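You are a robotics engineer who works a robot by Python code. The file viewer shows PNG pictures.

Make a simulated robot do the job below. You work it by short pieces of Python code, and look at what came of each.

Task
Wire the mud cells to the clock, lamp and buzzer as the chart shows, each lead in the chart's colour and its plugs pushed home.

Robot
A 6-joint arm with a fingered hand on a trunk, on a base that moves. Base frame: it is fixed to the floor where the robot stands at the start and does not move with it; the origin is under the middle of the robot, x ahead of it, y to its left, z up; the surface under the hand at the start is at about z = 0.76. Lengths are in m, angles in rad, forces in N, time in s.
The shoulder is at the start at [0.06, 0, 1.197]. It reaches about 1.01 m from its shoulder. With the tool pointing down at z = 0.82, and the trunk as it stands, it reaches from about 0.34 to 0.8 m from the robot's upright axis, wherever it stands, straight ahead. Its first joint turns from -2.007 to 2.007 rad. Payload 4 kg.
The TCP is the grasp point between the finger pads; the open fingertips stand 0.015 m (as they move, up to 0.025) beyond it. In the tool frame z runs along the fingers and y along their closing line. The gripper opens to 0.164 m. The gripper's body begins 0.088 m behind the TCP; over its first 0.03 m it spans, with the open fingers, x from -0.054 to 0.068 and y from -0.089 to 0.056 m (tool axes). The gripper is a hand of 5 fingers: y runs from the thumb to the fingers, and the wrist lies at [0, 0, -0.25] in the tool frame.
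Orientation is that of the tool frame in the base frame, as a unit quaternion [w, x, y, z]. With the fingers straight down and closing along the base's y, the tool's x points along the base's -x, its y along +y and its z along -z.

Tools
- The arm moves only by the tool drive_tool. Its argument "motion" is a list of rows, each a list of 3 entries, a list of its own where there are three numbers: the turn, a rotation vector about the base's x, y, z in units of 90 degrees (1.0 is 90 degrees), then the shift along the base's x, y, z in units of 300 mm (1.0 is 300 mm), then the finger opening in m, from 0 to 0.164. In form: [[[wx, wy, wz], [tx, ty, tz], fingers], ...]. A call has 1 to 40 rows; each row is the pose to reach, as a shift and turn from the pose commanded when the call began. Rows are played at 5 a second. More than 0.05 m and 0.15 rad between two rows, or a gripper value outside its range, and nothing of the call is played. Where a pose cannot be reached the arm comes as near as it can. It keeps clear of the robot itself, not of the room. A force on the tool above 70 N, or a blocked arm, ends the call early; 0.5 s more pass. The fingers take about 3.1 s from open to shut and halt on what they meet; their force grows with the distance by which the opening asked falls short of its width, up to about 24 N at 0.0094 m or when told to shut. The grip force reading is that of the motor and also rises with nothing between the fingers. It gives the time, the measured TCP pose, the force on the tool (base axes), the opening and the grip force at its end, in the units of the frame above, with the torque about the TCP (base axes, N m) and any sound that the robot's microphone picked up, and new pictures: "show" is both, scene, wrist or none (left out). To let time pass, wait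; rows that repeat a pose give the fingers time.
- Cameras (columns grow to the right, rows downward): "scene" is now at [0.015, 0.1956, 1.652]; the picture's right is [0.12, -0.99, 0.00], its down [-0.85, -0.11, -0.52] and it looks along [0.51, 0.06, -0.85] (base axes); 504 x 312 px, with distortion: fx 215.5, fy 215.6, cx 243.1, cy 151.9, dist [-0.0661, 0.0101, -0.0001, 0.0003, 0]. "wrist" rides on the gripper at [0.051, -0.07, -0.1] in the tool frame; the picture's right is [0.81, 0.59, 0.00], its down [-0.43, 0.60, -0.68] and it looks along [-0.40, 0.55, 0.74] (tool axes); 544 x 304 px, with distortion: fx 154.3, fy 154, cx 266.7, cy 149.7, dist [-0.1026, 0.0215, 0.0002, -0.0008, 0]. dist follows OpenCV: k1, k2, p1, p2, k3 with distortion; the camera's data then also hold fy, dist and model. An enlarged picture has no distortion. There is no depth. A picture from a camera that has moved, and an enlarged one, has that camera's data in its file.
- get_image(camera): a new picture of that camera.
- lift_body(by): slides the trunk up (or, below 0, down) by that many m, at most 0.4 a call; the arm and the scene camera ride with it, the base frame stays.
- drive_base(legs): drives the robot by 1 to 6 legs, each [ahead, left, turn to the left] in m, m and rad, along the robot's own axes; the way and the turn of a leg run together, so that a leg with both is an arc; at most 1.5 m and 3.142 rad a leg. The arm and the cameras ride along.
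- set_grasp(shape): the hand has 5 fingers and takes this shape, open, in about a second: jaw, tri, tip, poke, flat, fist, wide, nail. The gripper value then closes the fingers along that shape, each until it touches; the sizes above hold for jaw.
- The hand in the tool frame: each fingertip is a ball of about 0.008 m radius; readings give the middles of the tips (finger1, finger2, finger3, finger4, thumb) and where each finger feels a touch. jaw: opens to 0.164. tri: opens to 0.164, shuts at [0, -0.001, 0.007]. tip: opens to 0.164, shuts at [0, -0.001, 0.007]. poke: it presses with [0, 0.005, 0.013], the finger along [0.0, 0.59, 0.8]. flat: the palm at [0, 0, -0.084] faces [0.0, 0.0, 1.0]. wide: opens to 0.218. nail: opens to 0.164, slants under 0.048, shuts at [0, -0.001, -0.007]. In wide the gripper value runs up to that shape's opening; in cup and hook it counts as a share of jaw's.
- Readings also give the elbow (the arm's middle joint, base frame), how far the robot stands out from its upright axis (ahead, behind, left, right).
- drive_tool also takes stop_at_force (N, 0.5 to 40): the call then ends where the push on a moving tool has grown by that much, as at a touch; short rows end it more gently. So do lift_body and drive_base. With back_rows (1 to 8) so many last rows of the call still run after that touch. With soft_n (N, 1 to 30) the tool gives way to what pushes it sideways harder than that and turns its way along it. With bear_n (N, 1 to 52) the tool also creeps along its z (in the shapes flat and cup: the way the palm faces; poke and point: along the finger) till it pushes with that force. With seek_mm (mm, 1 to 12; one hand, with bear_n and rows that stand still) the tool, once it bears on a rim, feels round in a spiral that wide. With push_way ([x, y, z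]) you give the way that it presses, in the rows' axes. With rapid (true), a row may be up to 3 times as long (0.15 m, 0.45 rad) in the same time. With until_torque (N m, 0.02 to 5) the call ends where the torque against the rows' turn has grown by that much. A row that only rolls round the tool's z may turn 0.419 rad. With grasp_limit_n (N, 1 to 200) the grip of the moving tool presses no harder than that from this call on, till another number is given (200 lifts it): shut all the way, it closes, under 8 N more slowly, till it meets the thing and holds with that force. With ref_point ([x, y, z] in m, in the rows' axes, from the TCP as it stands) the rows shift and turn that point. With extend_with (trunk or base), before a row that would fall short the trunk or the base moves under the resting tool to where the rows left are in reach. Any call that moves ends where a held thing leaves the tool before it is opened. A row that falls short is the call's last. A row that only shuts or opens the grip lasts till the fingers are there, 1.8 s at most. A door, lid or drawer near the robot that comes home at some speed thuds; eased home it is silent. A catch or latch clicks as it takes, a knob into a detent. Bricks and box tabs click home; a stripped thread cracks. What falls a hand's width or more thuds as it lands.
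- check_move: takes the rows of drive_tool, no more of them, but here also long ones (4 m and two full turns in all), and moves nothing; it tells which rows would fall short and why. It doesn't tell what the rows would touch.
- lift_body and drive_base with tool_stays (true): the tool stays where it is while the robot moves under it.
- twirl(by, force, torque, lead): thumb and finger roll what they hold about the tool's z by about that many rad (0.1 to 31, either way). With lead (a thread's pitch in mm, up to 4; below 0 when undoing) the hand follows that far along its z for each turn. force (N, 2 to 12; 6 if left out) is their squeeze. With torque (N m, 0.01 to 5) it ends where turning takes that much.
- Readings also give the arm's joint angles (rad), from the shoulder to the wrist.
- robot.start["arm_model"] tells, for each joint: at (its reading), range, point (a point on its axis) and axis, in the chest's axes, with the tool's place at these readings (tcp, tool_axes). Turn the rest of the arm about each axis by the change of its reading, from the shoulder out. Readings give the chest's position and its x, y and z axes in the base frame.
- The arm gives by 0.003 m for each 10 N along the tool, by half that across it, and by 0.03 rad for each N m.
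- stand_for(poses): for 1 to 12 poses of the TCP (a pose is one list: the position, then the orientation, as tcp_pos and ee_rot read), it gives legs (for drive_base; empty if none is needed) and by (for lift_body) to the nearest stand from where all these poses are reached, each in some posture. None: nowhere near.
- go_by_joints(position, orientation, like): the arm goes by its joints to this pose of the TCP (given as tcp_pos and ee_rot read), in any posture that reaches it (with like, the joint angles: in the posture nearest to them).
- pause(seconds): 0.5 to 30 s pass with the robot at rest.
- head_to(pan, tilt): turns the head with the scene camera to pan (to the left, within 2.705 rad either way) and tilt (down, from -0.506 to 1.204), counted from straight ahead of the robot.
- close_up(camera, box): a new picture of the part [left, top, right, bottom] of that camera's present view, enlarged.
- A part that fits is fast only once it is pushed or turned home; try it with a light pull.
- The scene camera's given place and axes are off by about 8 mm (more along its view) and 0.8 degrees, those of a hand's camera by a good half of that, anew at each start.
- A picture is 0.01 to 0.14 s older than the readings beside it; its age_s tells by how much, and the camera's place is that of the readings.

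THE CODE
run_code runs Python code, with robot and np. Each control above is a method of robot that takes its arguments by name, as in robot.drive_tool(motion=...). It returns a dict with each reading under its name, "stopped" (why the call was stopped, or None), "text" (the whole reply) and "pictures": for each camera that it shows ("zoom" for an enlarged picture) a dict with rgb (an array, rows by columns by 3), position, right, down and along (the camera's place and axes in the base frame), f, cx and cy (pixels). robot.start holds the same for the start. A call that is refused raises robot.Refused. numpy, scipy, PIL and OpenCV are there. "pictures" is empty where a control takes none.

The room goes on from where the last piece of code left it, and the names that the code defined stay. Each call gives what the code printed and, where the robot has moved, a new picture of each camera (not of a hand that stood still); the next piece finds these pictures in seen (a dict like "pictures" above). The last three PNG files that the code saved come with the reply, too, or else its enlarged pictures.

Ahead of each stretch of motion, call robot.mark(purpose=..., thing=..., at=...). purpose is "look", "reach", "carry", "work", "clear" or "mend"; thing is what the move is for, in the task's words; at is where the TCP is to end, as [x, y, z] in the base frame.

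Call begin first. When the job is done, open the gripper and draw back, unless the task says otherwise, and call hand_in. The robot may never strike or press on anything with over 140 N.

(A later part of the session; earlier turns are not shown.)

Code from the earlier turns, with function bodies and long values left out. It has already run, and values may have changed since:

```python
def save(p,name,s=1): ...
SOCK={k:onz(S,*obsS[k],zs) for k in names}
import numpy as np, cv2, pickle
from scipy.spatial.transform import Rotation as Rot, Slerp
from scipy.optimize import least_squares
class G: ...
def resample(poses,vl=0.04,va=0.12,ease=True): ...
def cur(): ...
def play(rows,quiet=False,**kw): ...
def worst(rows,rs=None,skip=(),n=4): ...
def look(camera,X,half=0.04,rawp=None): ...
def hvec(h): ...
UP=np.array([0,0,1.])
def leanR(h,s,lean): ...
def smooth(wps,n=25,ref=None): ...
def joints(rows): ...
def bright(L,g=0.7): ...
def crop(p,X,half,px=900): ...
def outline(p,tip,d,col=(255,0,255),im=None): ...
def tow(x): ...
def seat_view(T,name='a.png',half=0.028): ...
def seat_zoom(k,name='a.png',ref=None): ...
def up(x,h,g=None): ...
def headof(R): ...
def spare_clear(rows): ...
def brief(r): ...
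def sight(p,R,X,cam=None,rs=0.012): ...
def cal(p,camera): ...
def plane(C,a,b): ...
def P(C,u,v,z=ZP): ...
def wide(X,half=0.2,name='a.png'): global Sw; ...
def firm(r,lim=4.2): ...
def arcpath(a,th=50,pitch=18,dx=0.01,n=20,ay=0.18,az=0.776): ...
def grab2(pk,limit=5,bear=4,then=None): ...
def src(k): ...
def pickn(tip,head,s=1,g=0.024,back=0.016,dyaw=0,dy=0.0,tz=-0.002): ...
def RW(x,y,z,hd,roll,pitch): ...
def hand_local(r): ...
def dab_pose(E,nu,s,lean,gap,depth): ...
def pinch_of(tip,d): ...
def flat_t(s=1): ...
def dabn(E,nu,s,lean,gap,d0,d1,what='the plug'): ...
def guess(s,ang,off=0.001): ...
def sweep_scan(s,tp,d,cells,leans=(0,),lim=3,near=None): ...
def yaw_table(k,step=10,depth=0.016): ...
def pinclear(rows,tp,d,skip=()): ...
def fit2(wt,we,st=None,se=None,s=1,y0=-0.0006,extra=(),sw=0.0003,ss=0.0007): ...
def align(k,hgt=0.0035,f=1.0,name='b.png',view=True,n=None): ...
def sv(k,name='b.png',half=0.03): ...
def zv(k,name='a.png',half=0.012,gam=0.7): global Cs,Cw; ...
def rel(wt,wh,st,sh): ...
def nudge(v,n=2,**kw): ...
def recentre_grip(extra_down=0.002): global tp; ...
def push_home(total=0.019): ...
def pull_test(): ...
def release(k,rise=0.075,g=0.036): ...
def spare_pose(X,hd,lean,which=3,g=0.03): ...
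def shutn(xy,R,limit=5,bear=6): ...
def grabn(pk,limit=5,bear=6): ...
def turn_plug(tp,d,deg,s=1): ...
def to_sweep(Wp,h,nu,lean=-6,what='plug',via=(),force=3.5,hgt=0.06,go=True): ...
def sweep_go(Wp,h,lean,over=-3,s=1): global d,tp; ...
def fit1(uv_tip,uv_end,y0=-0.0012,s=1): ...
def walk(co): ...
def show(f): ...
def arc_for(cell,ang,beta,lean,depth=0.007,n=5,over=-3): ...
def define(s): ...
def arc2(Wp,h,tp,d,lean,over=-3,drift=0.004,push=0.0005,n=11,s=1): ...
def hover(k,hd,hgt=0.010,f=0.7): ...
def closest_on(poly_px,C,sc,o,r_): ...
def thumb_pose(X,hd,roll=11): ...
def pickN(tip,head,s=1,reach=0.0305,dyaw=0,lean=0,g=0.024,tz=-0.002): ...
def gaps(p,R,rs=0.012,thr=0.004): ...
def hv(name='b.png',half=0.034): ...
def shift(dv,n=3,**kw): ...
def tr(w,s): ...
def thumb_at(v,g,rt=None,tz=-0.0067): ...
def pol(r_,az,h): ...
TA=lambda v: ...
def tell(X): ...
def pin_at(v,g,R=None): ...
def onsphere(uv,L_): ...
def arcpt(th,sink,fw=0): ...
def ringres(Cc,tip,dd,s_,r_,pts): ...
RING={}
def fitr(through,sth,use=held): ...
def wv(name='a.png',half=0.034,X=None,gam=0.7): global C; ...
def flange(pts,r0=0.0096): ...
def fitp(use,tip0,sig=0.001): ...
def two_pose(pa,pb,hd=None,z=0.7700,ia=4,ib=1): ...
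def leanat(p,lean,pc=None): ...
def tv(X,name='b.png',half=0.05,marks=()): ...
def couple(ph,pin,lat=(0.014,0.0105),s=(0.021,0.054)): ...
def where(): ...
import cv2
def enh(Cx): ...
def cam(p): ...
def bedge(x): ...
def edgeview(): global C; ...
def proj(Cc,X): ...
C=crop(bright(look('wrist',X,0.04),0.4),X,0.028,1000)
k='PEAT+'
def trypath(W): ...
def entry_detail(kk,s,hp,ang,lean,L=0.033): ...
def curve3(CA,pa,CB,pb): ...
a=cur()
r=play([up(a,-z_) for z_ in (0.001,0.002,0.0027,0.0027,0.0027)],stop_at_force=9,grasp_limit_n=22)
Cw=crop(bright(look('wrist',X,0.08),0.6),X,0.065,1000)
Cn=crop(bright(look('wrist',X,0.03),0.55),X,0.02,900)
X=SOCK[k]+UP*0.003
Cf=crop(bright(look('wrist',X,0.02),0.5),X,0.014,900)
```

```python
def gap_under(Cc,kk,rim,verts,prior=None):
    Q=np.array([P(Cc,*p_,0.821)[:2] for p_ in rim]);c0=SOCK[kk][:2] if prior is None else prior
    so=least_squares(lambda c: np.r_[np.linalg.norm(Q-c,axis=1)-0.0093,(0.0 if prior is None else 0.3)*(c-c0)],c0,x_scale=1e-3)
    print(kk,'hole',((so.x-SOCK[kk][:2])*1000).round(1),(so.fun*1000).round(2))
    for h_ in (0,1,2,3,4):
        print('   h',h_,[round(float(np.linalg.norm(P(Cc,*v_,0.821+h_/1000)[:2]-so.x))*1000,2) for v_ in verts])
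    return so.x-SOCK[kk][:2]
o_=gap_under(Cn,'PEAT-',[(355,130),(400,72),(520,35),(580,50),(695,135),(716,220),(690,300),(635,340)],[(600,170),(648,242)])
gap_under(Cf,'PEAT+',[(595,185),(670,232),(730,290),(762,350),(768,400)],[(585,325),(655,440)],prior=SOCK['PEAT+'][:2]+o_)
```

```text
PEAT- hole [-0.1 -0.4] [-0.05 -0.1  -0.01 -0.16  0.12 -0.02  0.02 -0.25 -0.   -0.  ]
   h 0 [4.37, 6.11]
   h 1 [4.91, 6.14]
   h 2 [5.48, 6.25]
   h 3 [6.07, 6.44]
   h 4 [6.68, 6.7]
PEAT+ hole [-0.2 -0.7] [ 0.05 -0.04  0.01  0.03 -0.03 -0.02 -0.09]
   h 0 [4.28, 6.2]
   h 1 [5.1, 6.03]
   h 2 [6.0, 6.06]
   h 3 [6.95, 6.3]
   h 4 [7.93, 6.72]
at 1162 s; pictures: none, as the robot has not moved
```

```python
Hy=SOCK['PEAT-']+np.r_[o_,0]
rgy={'sh':[(372,478),(495,512),(280,520)],'bb':[(355,560),(410,565),(465,595),(485,635),(310,590)],'be':[(282,775),(315,763),(355,770),(390,795)]}
for dp in (0.014,0.015,0.016,0.017,0.018):
    print(dp,[np.round(ringres(Cn,Hy-UP*dp,-UP,*RING[nm],q_),0).tolist() for nm,q_ in rgy.items()])
Hh=Hy; _=fitH(rgy,Cc=Cn,depth=0.016)
```

```text
0.014 [[26.0, 31.0, 9.0], [22.0, 24.0, 23.0, 11.0, 4.0], [24.0, 33.0, 35.0, 31.0]]
0.015 [[10.0, 14.0, 1.0], [5.0, 6.0, 6.0, -1.0, -6.0], [8.0, 13.0, 14.0, 12.0]]
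0.016 [[-7.0, -2.0, -4.0], [-11.0, -12.0, -9.0, -9.0, -11.0], [-3.0, -6.0, -6.0, -5.0]]
0.017 [[-22.0, -18.0, -5.0], [-26.0, -30.0, -24.0, -11.0, -8.0], [0.0, -24.0, -26.0, -16.0]]
0.018 [[-38.0, -33.0, -2.0], [-38.0, -47.0, -36.0, -6.0, 1.0], [13.0, -21.0, -35.0, -6.0]]
depth 14.7 lean 1.6 toward -101.0 axis [-0.005 -0.027  1.   ] rms 0.63
at 1162 s; pictures: b.png
```

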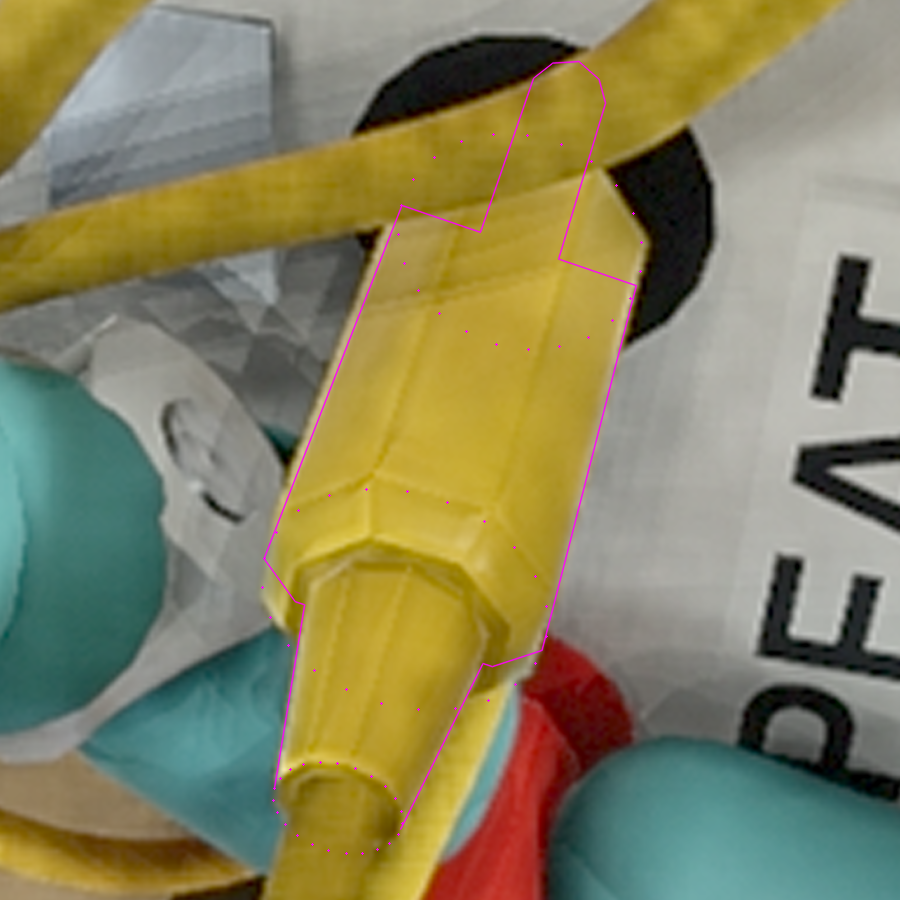

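```python
X=SOCK['LOAM+']+UP*0.018
Cn2=crop(bright(look('wrist',X,0.04),0.6),X,0.028,900)
save(np.hstack([Cn2['rgb'],outline(Cn2,SOCK['LOAM+']-UP*0.0175,-UP)]),'a.png')
```

```text
at 1162 s; pictures: a.png
```

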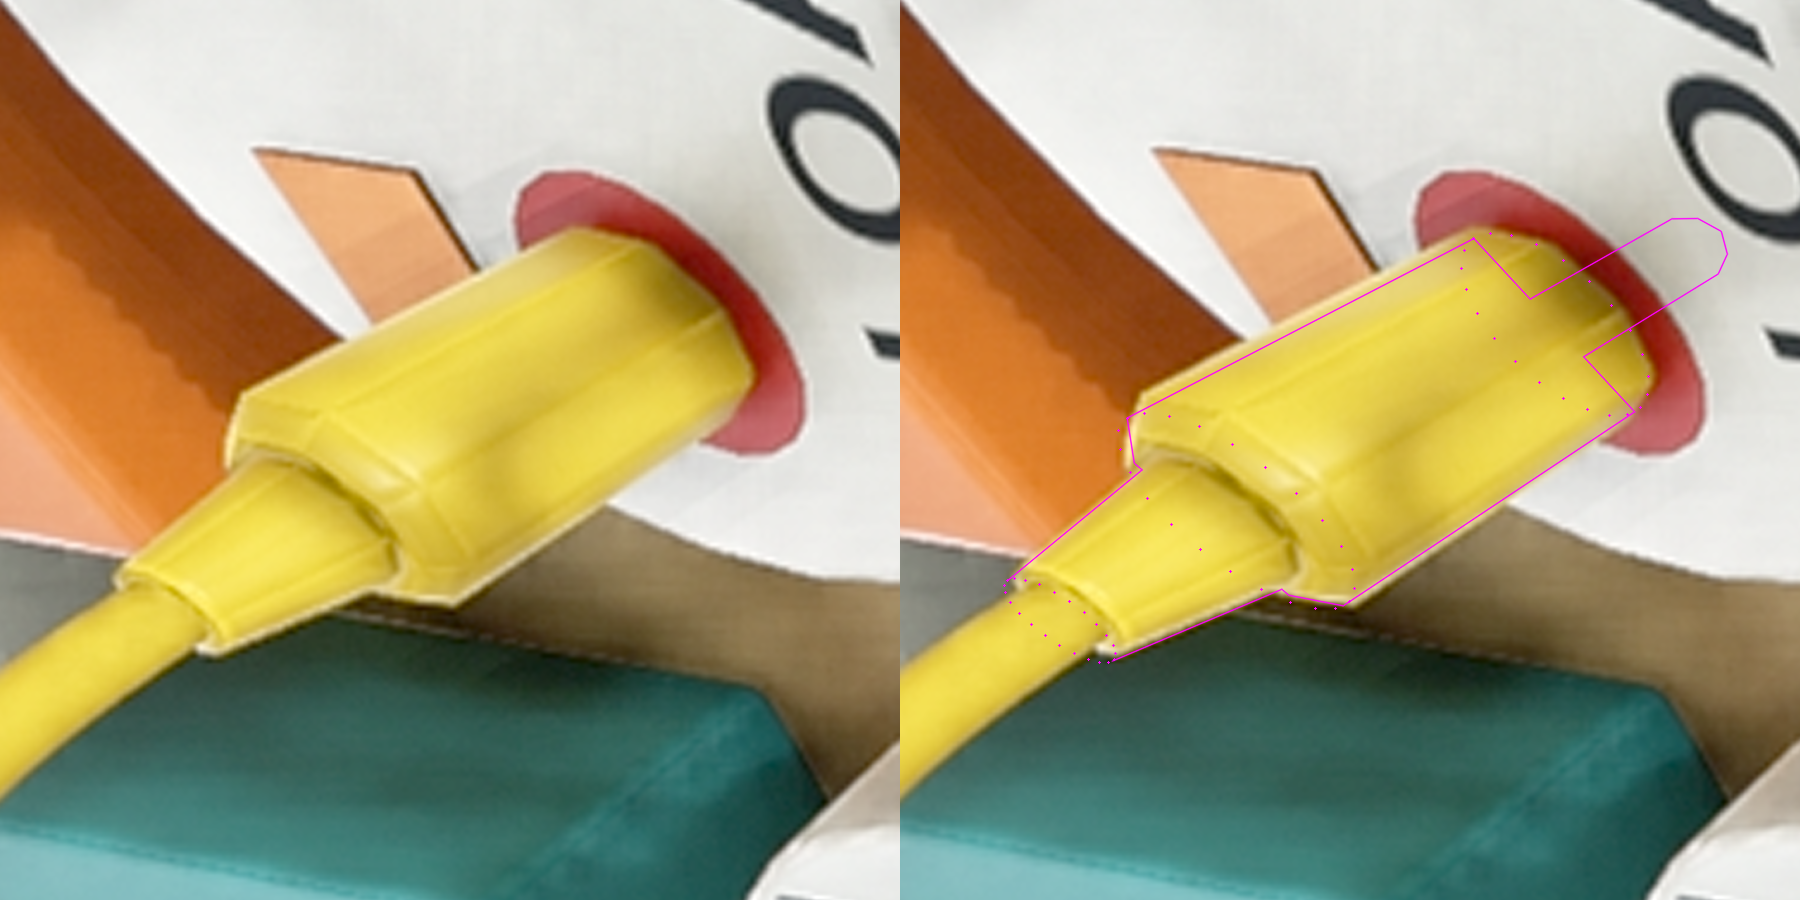

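```python
o2=gap_under(Cn2,'LOAM+',[(514,220),(540,178),(600,172),(680,218),(760,305),(803,390),(795,440),(760,455),(715,440)],[(578,228),(645,243),(722,310),(752,378)])
Hy2=SOCK['LOAM+']+np.r_[o2,0]
rg2={'sh':[(243,395),(325,415),(420,485),(463,565)],'be':[(118,578),(150,578),(200,608),(222,645)]}
for dp in (0.015,0.016,0.017,0.018,0.019):
    print(dp,[np.round(ringres(Cn2,Hy2-UP*dp,-UP,*RING[nm],q_),0).tolist() for nm,q_ in rg2.items()])
```

```text
LOAM+ hole [-0.8 -0.6] [-0.12 -0.29  0.13 -0.06 -0.41 -0.    0.16  0.12 -0.61 -0.   -0.  ]
   h 0 [6.07, 5.54, 5.52, 5.84]
   h 1 [6.14, 6.48, 6.71, 6.51]
   h 2 [6.47, 7.5, 7.91, 7.33]
   h 3 [7.01, 8.58, 9.11, 8.26]
   h 4 [7.73, 9.69, 10.32, 9.26]
0.015 [[27.0, 41.0, 46.0, 36.0], [33.0, 49.0, 57.0, 54.0]]
0.016 [[16.0, 26.0, 29.0, 20.0], [16.0, 31.0, 38.0, 35.0]]
0.017 [[7.0, 12.0, 13.0, 5.0], [1.0, 13.0, 18.0, 16.0]]
0.018 [[4.0, -3.0, -3.0, -10.0], [-4.0, -4.0, -0.0, -1.0]]
0.019 [[10.0, -16.0, -18.0, -21.0], [15.0, -13.0, -19.0, 4.0]]
at 1162 s; pictures: none, as the robot has not moved
```

```python
a=cur()
robot.mark(purpose='work',thing='push the plug home in PEAT+',at=[float(v) for v in a[0]-UP*0.004])
r=play([up(a,-z_) for z_ in (0.0012,0.0024,0.0036,0.0044,0.0044,0.0044)],stop_at_force=11,grasp_limit_n=200)
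print(r.get('heard'),r.get('mean force'),r['torque'],((tow(G.tips)[:,2]-0.821)*1000).round(1)); big(z=0.018)
X=SOCK[k]+UP*0.003
Cf=crop(bright(look('wrist',X,0.02),0.5),X,0.014,900); save(Cf['rgb'],'b.png')
```

```text
1163.4  tcp [0.4963, 0.3061, 0.8242] F [0.0, -0.2, 18.1] gap 0.0104 23.9 touch [None, [0.0036, 0.0053, -0.0027], [-0.0045, 0.0064, -0.0046], None, [-0.0024, -0.007, -0.0047]] HEARD snap j [-0.12, 0.23, 2.32, 0.33, 0.4, -2.4]
    off target mm [-1.6  0.4  6.6] deg [-0.14 -0.14 -0.27]
snap [-1.91, -0.3, 21.82] [-0.05, 0.0, 0.0] [-23.   10.7  12.9  20.1  12. ]
at 1163 s; pictures: scene, wrist, a.png, b.png
```

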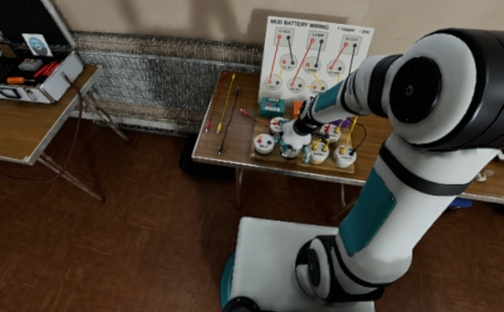

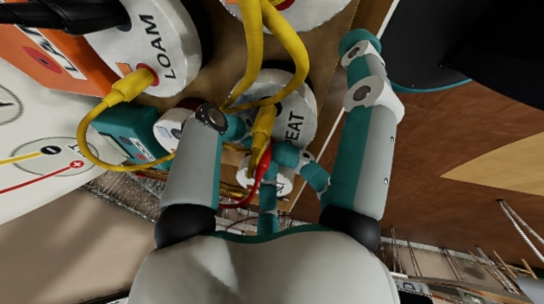

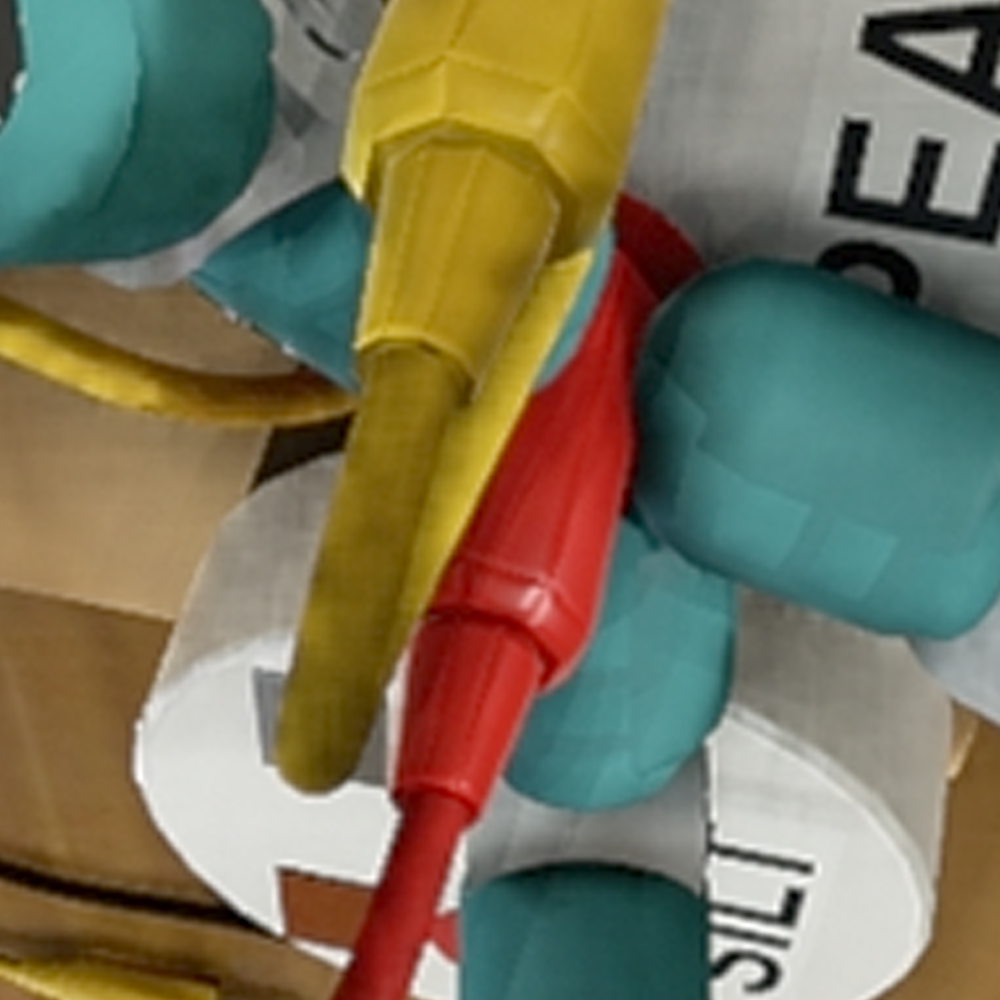

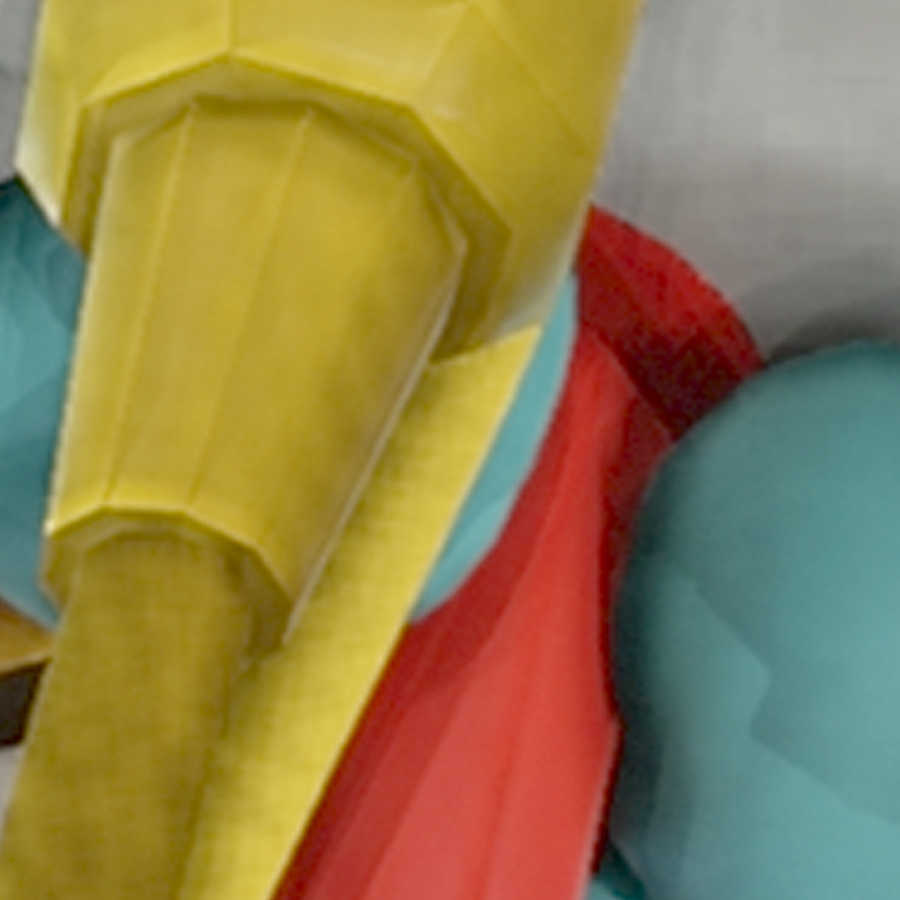

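```python
X=SOCK['PEAT-']+UP*0.018
Cn=crop(bright(look('wrist',X,0.03),0.55),X,0.02,900); save(Cn['rgb'],'a.png')
o3=gap_under(Cf,'PEAT+',[(592,205),(640,230),(690,265),(745,330),(762,360)],[(590,328),(672,440)],prior=SOCK['PEAT+'][:2])
Hr=SOCK[k]+np.r_[o3,0]
rg={'sh':[(465,562),(548,585),(590,628)],'bb':[(428,615),(490,618),(540,660)],'be':[(397,797),(440,792),(472,818)]}
for dp in (0.015,0.016,0.017,0.018):
    print(dp,[np.round(ringres(C,Hr-UP*dp,-UP,*RING[nm],q_),0).tolist() for nm,q_ in rg.items()])
```

```text
PEAT+ hole [-0.3  0.1] [-0.01 -0.02  0.01 -0.02  0.05 -0.1   0.03]
   h 0 [4.76, 6.34]
   h 1 [5.67, 6.34]
   h 2 [6.63, 6.54]
   h 3 [7.63, 6.93]
   h 4 [8.65, 7.47]
0.015 [[15.0, 24.0, 25.0], [15.0, 23.0, 19.0], [7.0, 21.0, 19.0]]
0.016 [[0.0, 10.0, 17.0], [1.0, 8.0, 9.0], [-9.0, 4.0, 9.0]]
0.017 [[-15.0, -4.0, 11.0], [-14.0, -8.0, 3.0], [-9.0, -13.0, 10.0]]
0.018 [[-30.0, -18.0, 11.0], [-27.0, -23.0, 7.0], [7.0, -11.0, 20.0]]
at 1163 s; pictures: a.png
```

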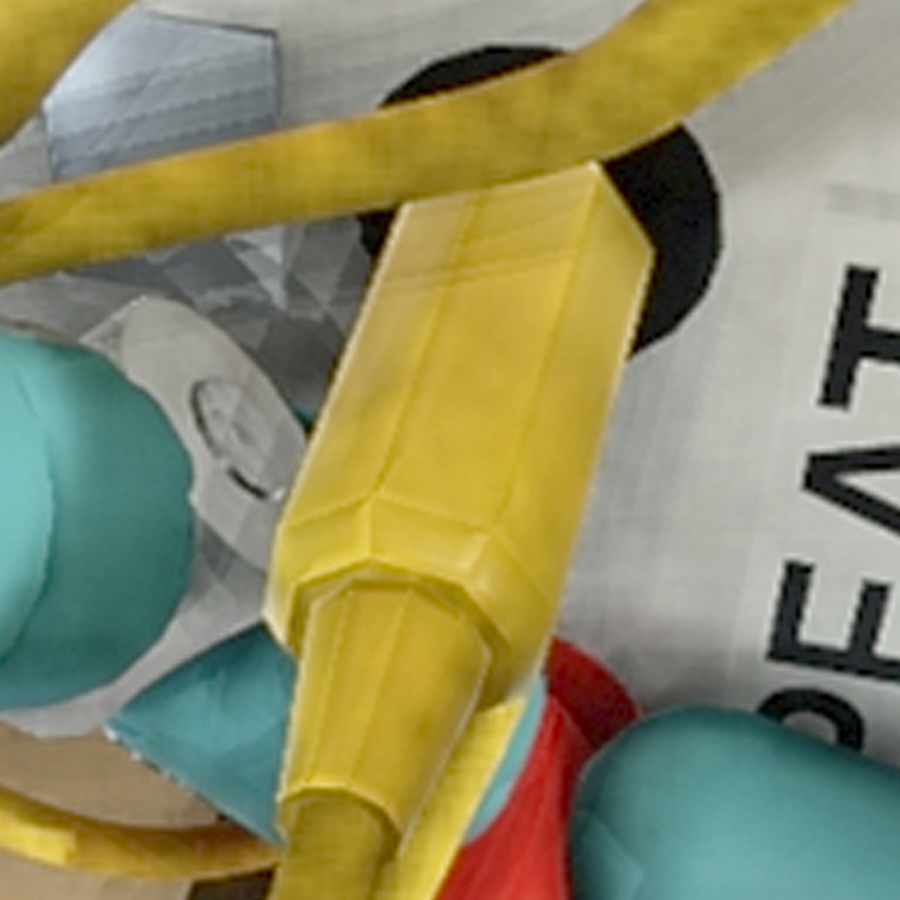

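```python
o_=gap_under(Cn,'PEAT-',[(378,105),(440,60),(520,45),(565,55),(685,128),(718,190),(720,255),(680,325),(635,355),(360,220),(372,258)],[(597,163),(654,250)])
Hy=SOCK['PEAT-']+np.r_[o_,0]
rgy={'sh':[(372,497),(492,532),(280,530)],'bb':[(350,583),(405,586),(465,615),(490,655),(310,605)],'be':[(282,800),(315,788),(355,793),(390,822)]}
for dp in (0.014,0.015,0.016,0.017,0.018):
    print(dp,[np.round(ringres(Cn,Hy-UP*dp,-UP,*RING[nm],q_),0).tolist() for nm,q_ in rgy.items()])
print([n for n in ('seat_view','seat_zoom')]); show(seat_zoom); show(seat_view)
```

```text
PEAT- hole [-0.4  0.2] [ 0.13  0.03  0.04 -0.17 -0.06  0.01 -0.01 -0.03  0.01 -0.16 -0.06 -0.    0.  ]
   h 0 [4.59, 6.06]
   h 1 [5.21, 6.1]
   h 2 [5.85, 6.23]
   h 3 [6.5, 6.43]
   h 4 [7.16, 6.71]
0.014 [[22.0, 23.0, 15.0], [14.0, 15.0, 16.0, 10.0, 5.0], [16.0, 24.0, 28.0, 21.0]]
0.015 [[5.0, 6.0, 7.0], [-3.0, -3.0, -1.0, -1.0, -4.0], [2.0, 4.0, 7.0, 3.0]]
0.016 [[-11.0, -11.0, 2.0], [-18.0, -21.0, -16.0, -8.0, -7.0], [-3.0, -15.0, -14.0, -13.0]]
0.017 [[-27.0, -27.0, 1.0], [-31.0, -39.0, -31.0, -7.0, -2.0], [7.0, -28.0, -34.0, -10.0]]
0.018 [[-42.0, -43.0, 4.0], [-36.0, -56.0, -43.0, 0.0, 7.0], [22.0, -11.0, -25.0, 5.0]]
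['seat_view', 'seat_zoom']
def seat_zoom (k, name='a.png', ref=None) : got=observe('wrist',verbose=False); T=SOCK[k]; if_false got>L414; ks=list(got); L120: for []; j=it; append (1/(np.linalg.norm(((SOCK[j]-T)+0.0001))**2)); >L120; L230: j=ks; w=?(np.array); L324: for []; j=it; append got[j]; >L324; L342: j=ks; off=?[((((np.r_@w(np.array))/w.sum())/1000),0)]; >L456; L414: off=np.zeros(3); L456: Lz=look('wrist',(T+(0, 0, 0.017)),0.02); C=crop(Lz,(T+(0, 0, 0.019)),0.021,800); C['rgb']=(255*(np.clip((C['rgb']/170.0),0,1)**0.55)).astype(np.uint8); im=outline(C,((T+off)-(UP*0.017)),-UP); L768: for np.arange(0,360,15); a_=it; mark(im,C,((T+off)+(hvec(a_)*0.00925)),0.0001); >L768; L838: save(np.hstack([C['rgb'],im]),name); print('offset',(off*1000)); return; j=?

def seat_view (T, name='a.png', half=0.028) : pair_view((T+(0, 0, 0.018)),name,half=half,tip=(T-(UP*0.017)),d=-UP); return
at 1163 s; pictures: none, as the robot has not moved
```

```python
G.recheck=['PEAT-']
f=pull3(want=1.1)
r=reseat(0.0085)
big(z=0.018)
```

```text
pull (up, Fz, rose) [(8.7, 3.6, -1.3), (11.3, -0.4, -0.6), (12.3, 0.2, 0.5), (13.3, 0.3, 1.0), (14.3, -0.4, 1.8)] None
   reseat [-3.21, -1.19, 11.62] None
at 1169 s; pictures: scene, wrist, a.png
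```

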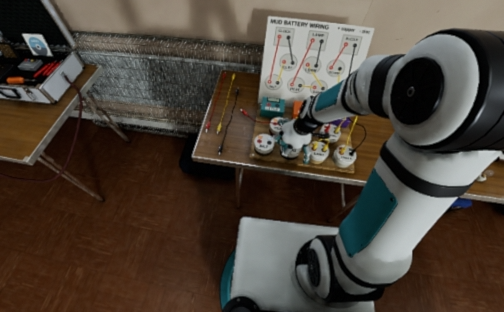

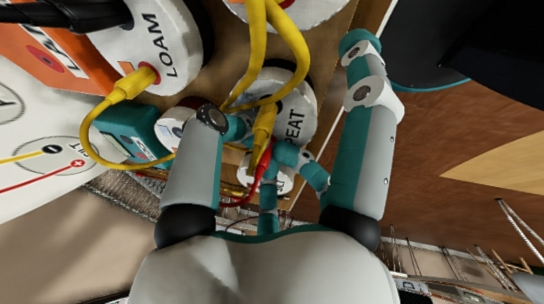

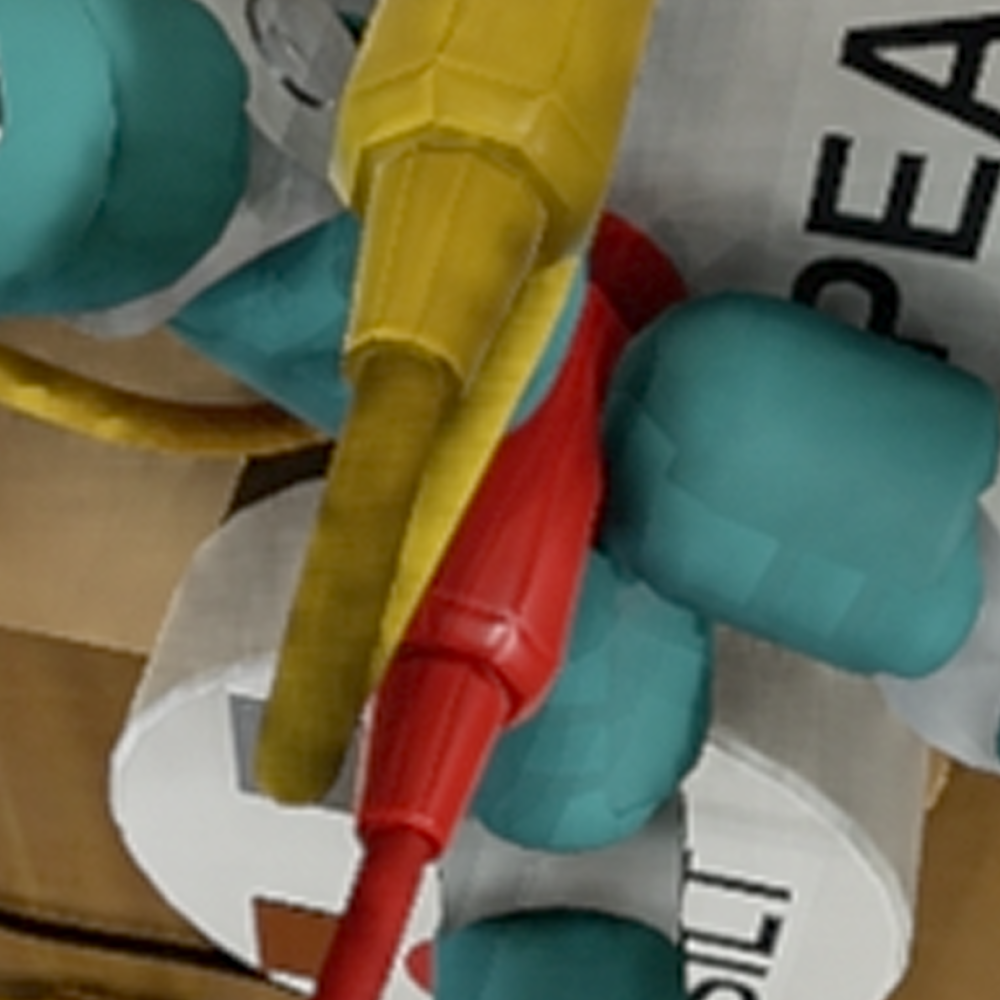

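```python
a=cur(); F=G.r['force'][2]; z0=F*0.00048
robot.mark(purpose='mend',thing='yellow cord at the foot of the plug in PEAT+',at=[float(v) for v in a[0]+UP*0.03])
r=play([up(a,z0*0.5),up(a,z0),up(a,z0+0.0025),up(a,z0+0.005),up(a,z0+0.005),up(a,z0+0.005)],grasp_limit_n=12)
print(r.get('mean force'))
big(z=0.018,name='b.png')
a=cur(); pc=np.array([0,-0.001,-0.0076]); c0=a[0]+a[1].apply(pc); h0=headof(G.R)
rows=[(a[0],a[1],0.032)]
for dz,ln in ((0.006,12),(0.013,9),(0.02,6),(0.02,6)):
    R_=leanR(h0,1,ln); rows.append((c0+UP*dz-R_.apply(pc),R_,0.032))
r=play(rows,grasp_limit_n=200,stop_at_force=4)
big(z=0.02,half=0.04)
```

```text
1169.9  tcp [0.4977, 0.3071, 0.8303] F [-1.4, -1.6, -0.5] gap 0.0056 11.9 touch [None, [0.0028, 0.0052, -0.0034], [-0.0054, 0.0063, -0.0066], None, [-0.0009, -0.0063, -0.0056]]  j [-0.12, 0.21, 2.31, 0.31, 0.43, -2.39]
    off target mm [-0.2  1.4 -4.1] deg [ 0.02  0.4  -0.11]
[-1.75, -2.36, -0.4]
1170.7 STOP stopped in row 1: the force on the tool changed by as much as was aske tcp [0.4975, 0.3083, 0.8303] F [-0.5, -0.2, -0.5] gap 0.0252 0.0 touch None  j [-0.12, 0.21, 2.31, 0.31, 0.43, -2.39]
    off target mm [  0.4   3.2 -23.9] deg [ 4.91 -6.16  0.04]
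at 1171 s; pictures: scene, wrist, b.png, a.png
```

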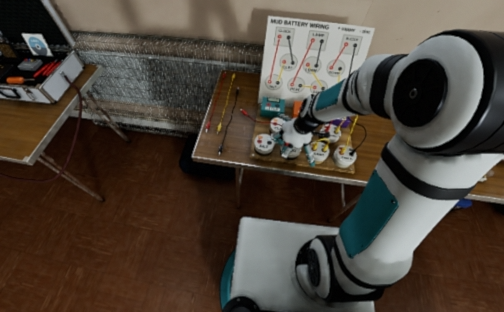

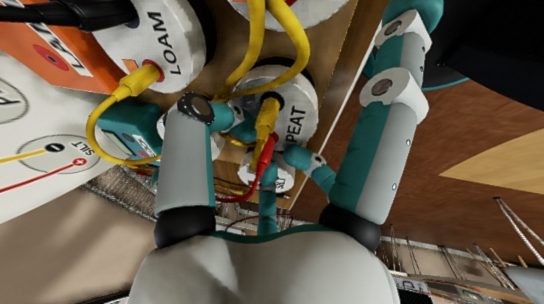

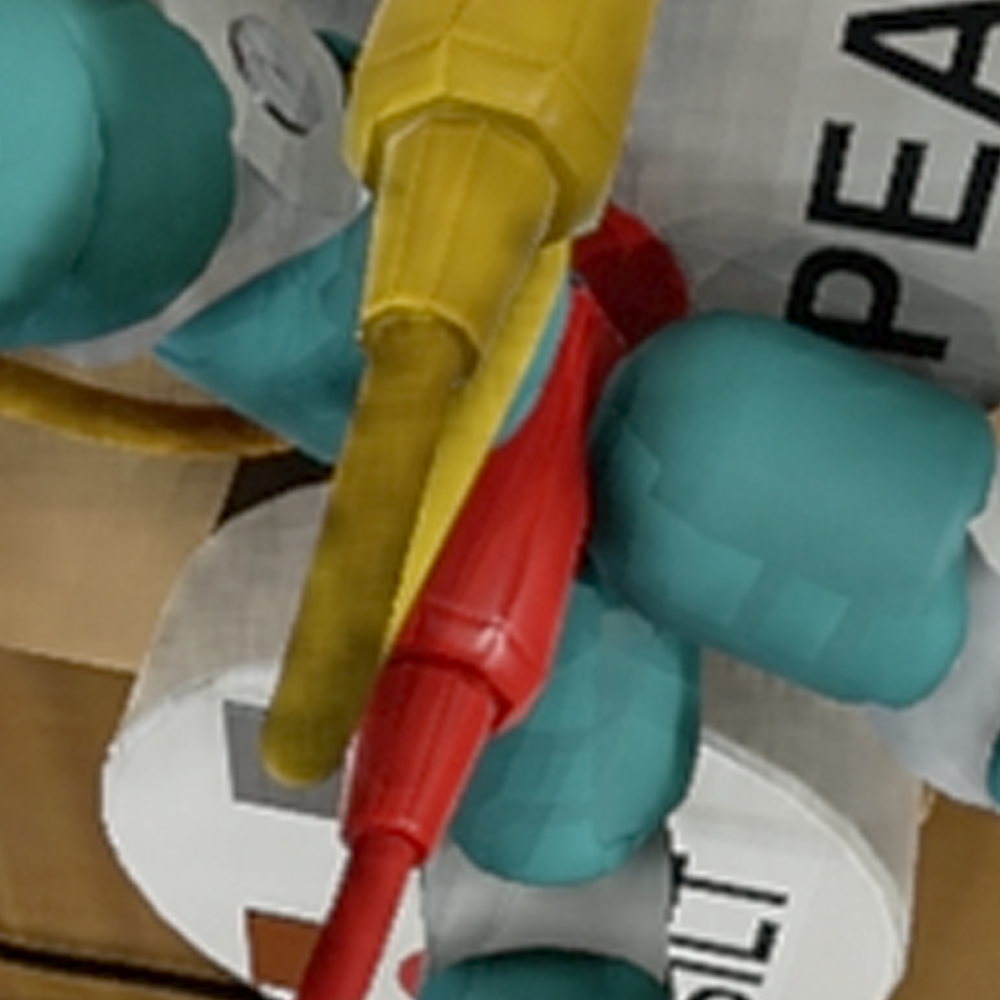

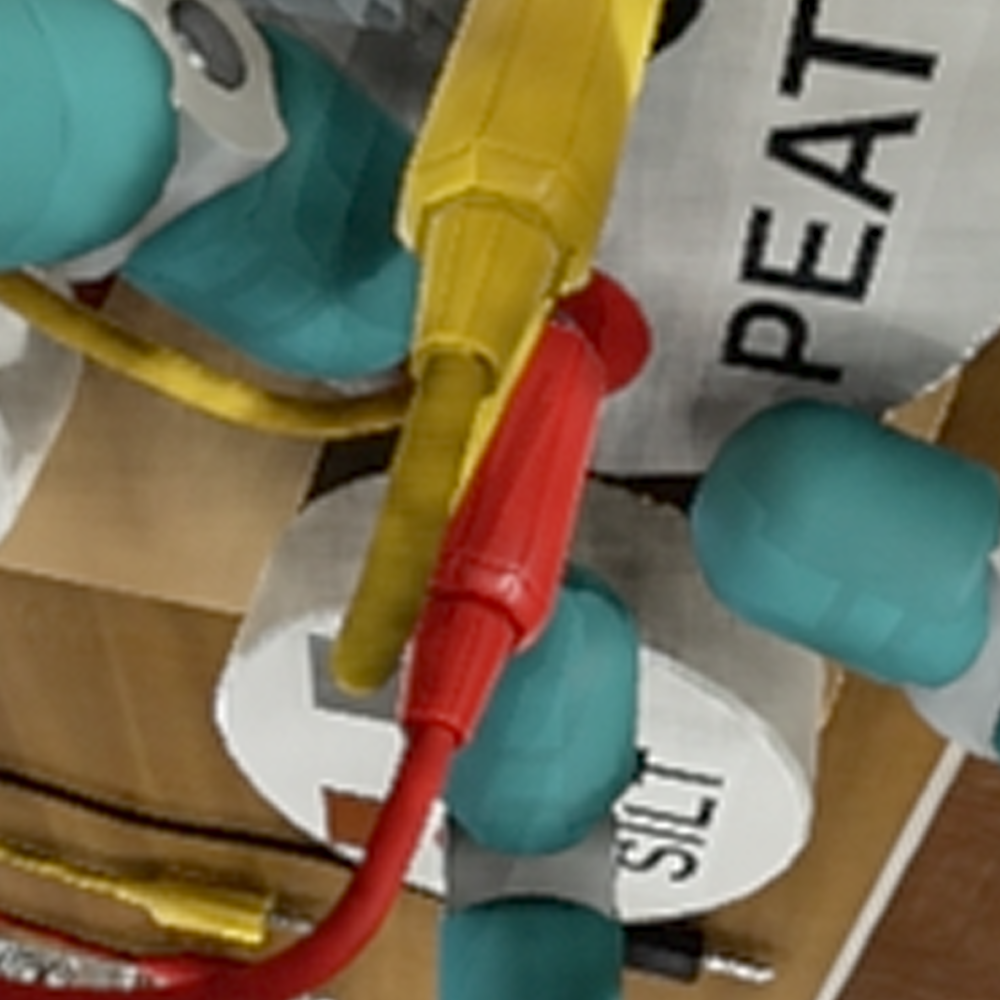

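```python
X=SOCK[k]+np.array((0.02,-0.02,0.01))
Cw=crop(bright(look('wrist',X,0.08),0.65),X,0.07,1100); im=Cw['rgb'].copy()
for dx in (0,0.02,0.04,0.06):
    for dy in (0.02,0,-0.02,-0.04):
        q_=proj(Cw,SOCK[k]+np.array((dx,dy,0.001))); cv2.circle(im,tuple(int(v) for v in q_),3,(0,255,0),-1); cv2.putText(im,'%d,%d'%(dx*1000,dy*1000),(int(q_[0])+4,int(q_[1])),0,0.45,(0,255,0),1)
save(im,'a.png'); Cw1=Cw
print(((tow(G.tips)-SOCK[k])*1000).round(1))
wide((0.52,0.29,0.84),0.09,'b.png')
```

```text
[[-62.8 -89.7 -11.4]
 [-20.2   7.1  14.5]
 [ -3.5  20.2  19.8]
 [100.7  37.5  39.3]
 [  9.7 -14.5  16.9]]
at 1171 s; pictures: a.png, b.png
```

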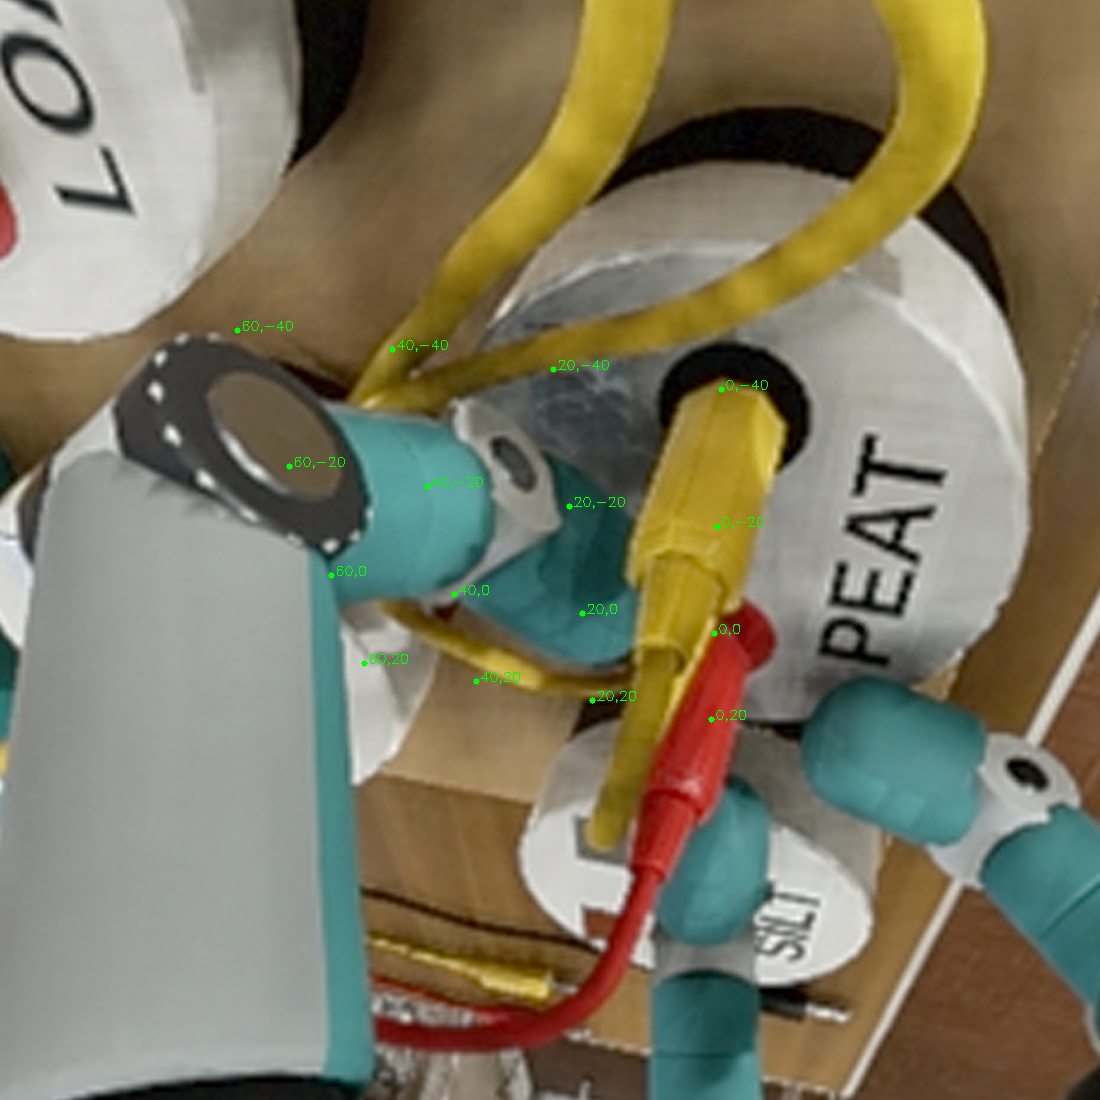

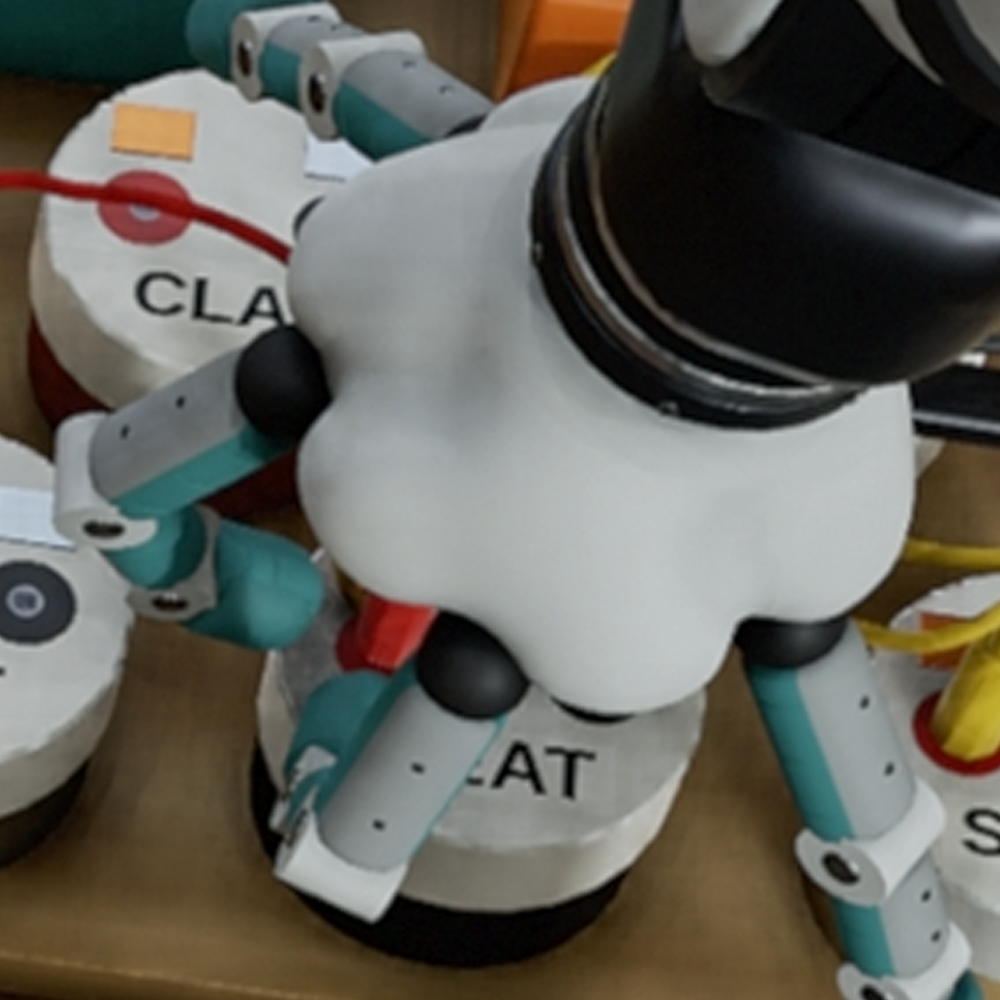

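```python
h0=headof(G.R); g_=0.034
th_t=np.array([0,-0.0243,-0.008])
Rs=Rot.from_rotvec(hvec(h0)*np.radians(-4))*leanR(h0,1,3)
tt=np.array([th_t,[0.016,0.02,-0.008],[-0.016,0.02,-0.008],[0.111,-0.036,-0.0105],[-0.112,-0.036,-0.0105]])
print('rel heights',((Rs.apply(tt)[:,2]-Rs.apply(th_t)[2])*1000).round(1))
Hs=SOCK[k]+np.array((0.0002,0.0004,0))
def thp(x,y,z,R_=None): 
    R_=R_ or Rs
    return (Hs+np.array((x,y,z))-R_.apply(th_t),R_,g_)
a=cur()
W=[a,(a[0]+np.array((0.001,0.002,0.004)),a[1],g_),thp(0.017,-0.006,0.026),thp(0.018,0.016,0.027),thp(0.018,0.029,0.02),thp(0.018,0.03,0.0078)]
pp=resample(smooth(W),vl=0.008,va=0.06)
G.done.append('PEAT+'); G.spare='out'; print(worst(pp[2:],rs=g_/2+0.0076)[:4], joints(pp)); 
ret=[thp(0.018,y_,0.0078) for y_ in np.linspace(0.03,-0.010,9)]
print(worst(ret,rs=g_/2+0.0076)[:5]); G.spare='now'; G.done.remove('PEAT+')
```

```text
rel heights [ 0.   2.3  3.9 -4.1  7.5]
[(1.4, 'SILT', 'tip1', 8), (1.9, 'plug PEAT+', 'tip4', 2), (4.9, 'PEAT', 'fin4', 8), (14.2, 'plug PEAT-', 'tip4', 0)] {'err': 0.0, 'step': [0.02, 0.03, 0.05, 0.06, 0.08, 0.07], 'j6': (np.float64(0.43), np.float64(0.7)), 'j7': (np.float64(-2.37), np.float64(-2.09)), 'end': [-0.25, 0.35, 2.11, 0.14, 0.66, -2.09]}
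[(-0.9, 'PEAT', 'tip4', 3), (1.4, 'SILT', 'tip1', 0), (2.5, 'plug PEAT+', 'tip4', 6), (6.3, 'CLAY', 'spare3', 5)]
at 1171 s; pictures: none, as the robot has not moved
```

```python
robot.mark(purpose='mend',thing='yellow cord at the foot of the plug in PEAT+',at=[float(v) for v in pp[-1][0]])
r=play(pp+[pp[-1]],stop_at_force=4)
print(((tow(G.tips)-SOCK[k])*1000).round(1))
X=SOCK[k]+np.array((0.01,0.005,0.008))
Cw=crop(bright(look('wrist',X,0.05),0.65),X,0.045,1000); save(Cw['rgb'],'a.png')
wide((0.51,0.31,0.84),0.07,'b.png')
```

```text
1174.2  tcp [0.5023, 0.3541, 0.8233] F [0.2, -0.3, 0.2] gap 0.0338 0.1 touch None  j [-0.24, 0.34, 2.12, 0.14, 0.66, -2.1]
    off target mm [ 0.6 -1.8  0.7] deg [0.15 0.1  0.11]
[[-62.1 -51.5   4.5]
 [-20.4  54.7  10.2]
 [  3.8  72.1  11.2]
 [115.6  87.3  16.1]
 [ 18.8  28.2   7.4]]
at 1174 s; pictures: scene, wrist, a.png, b.png
```

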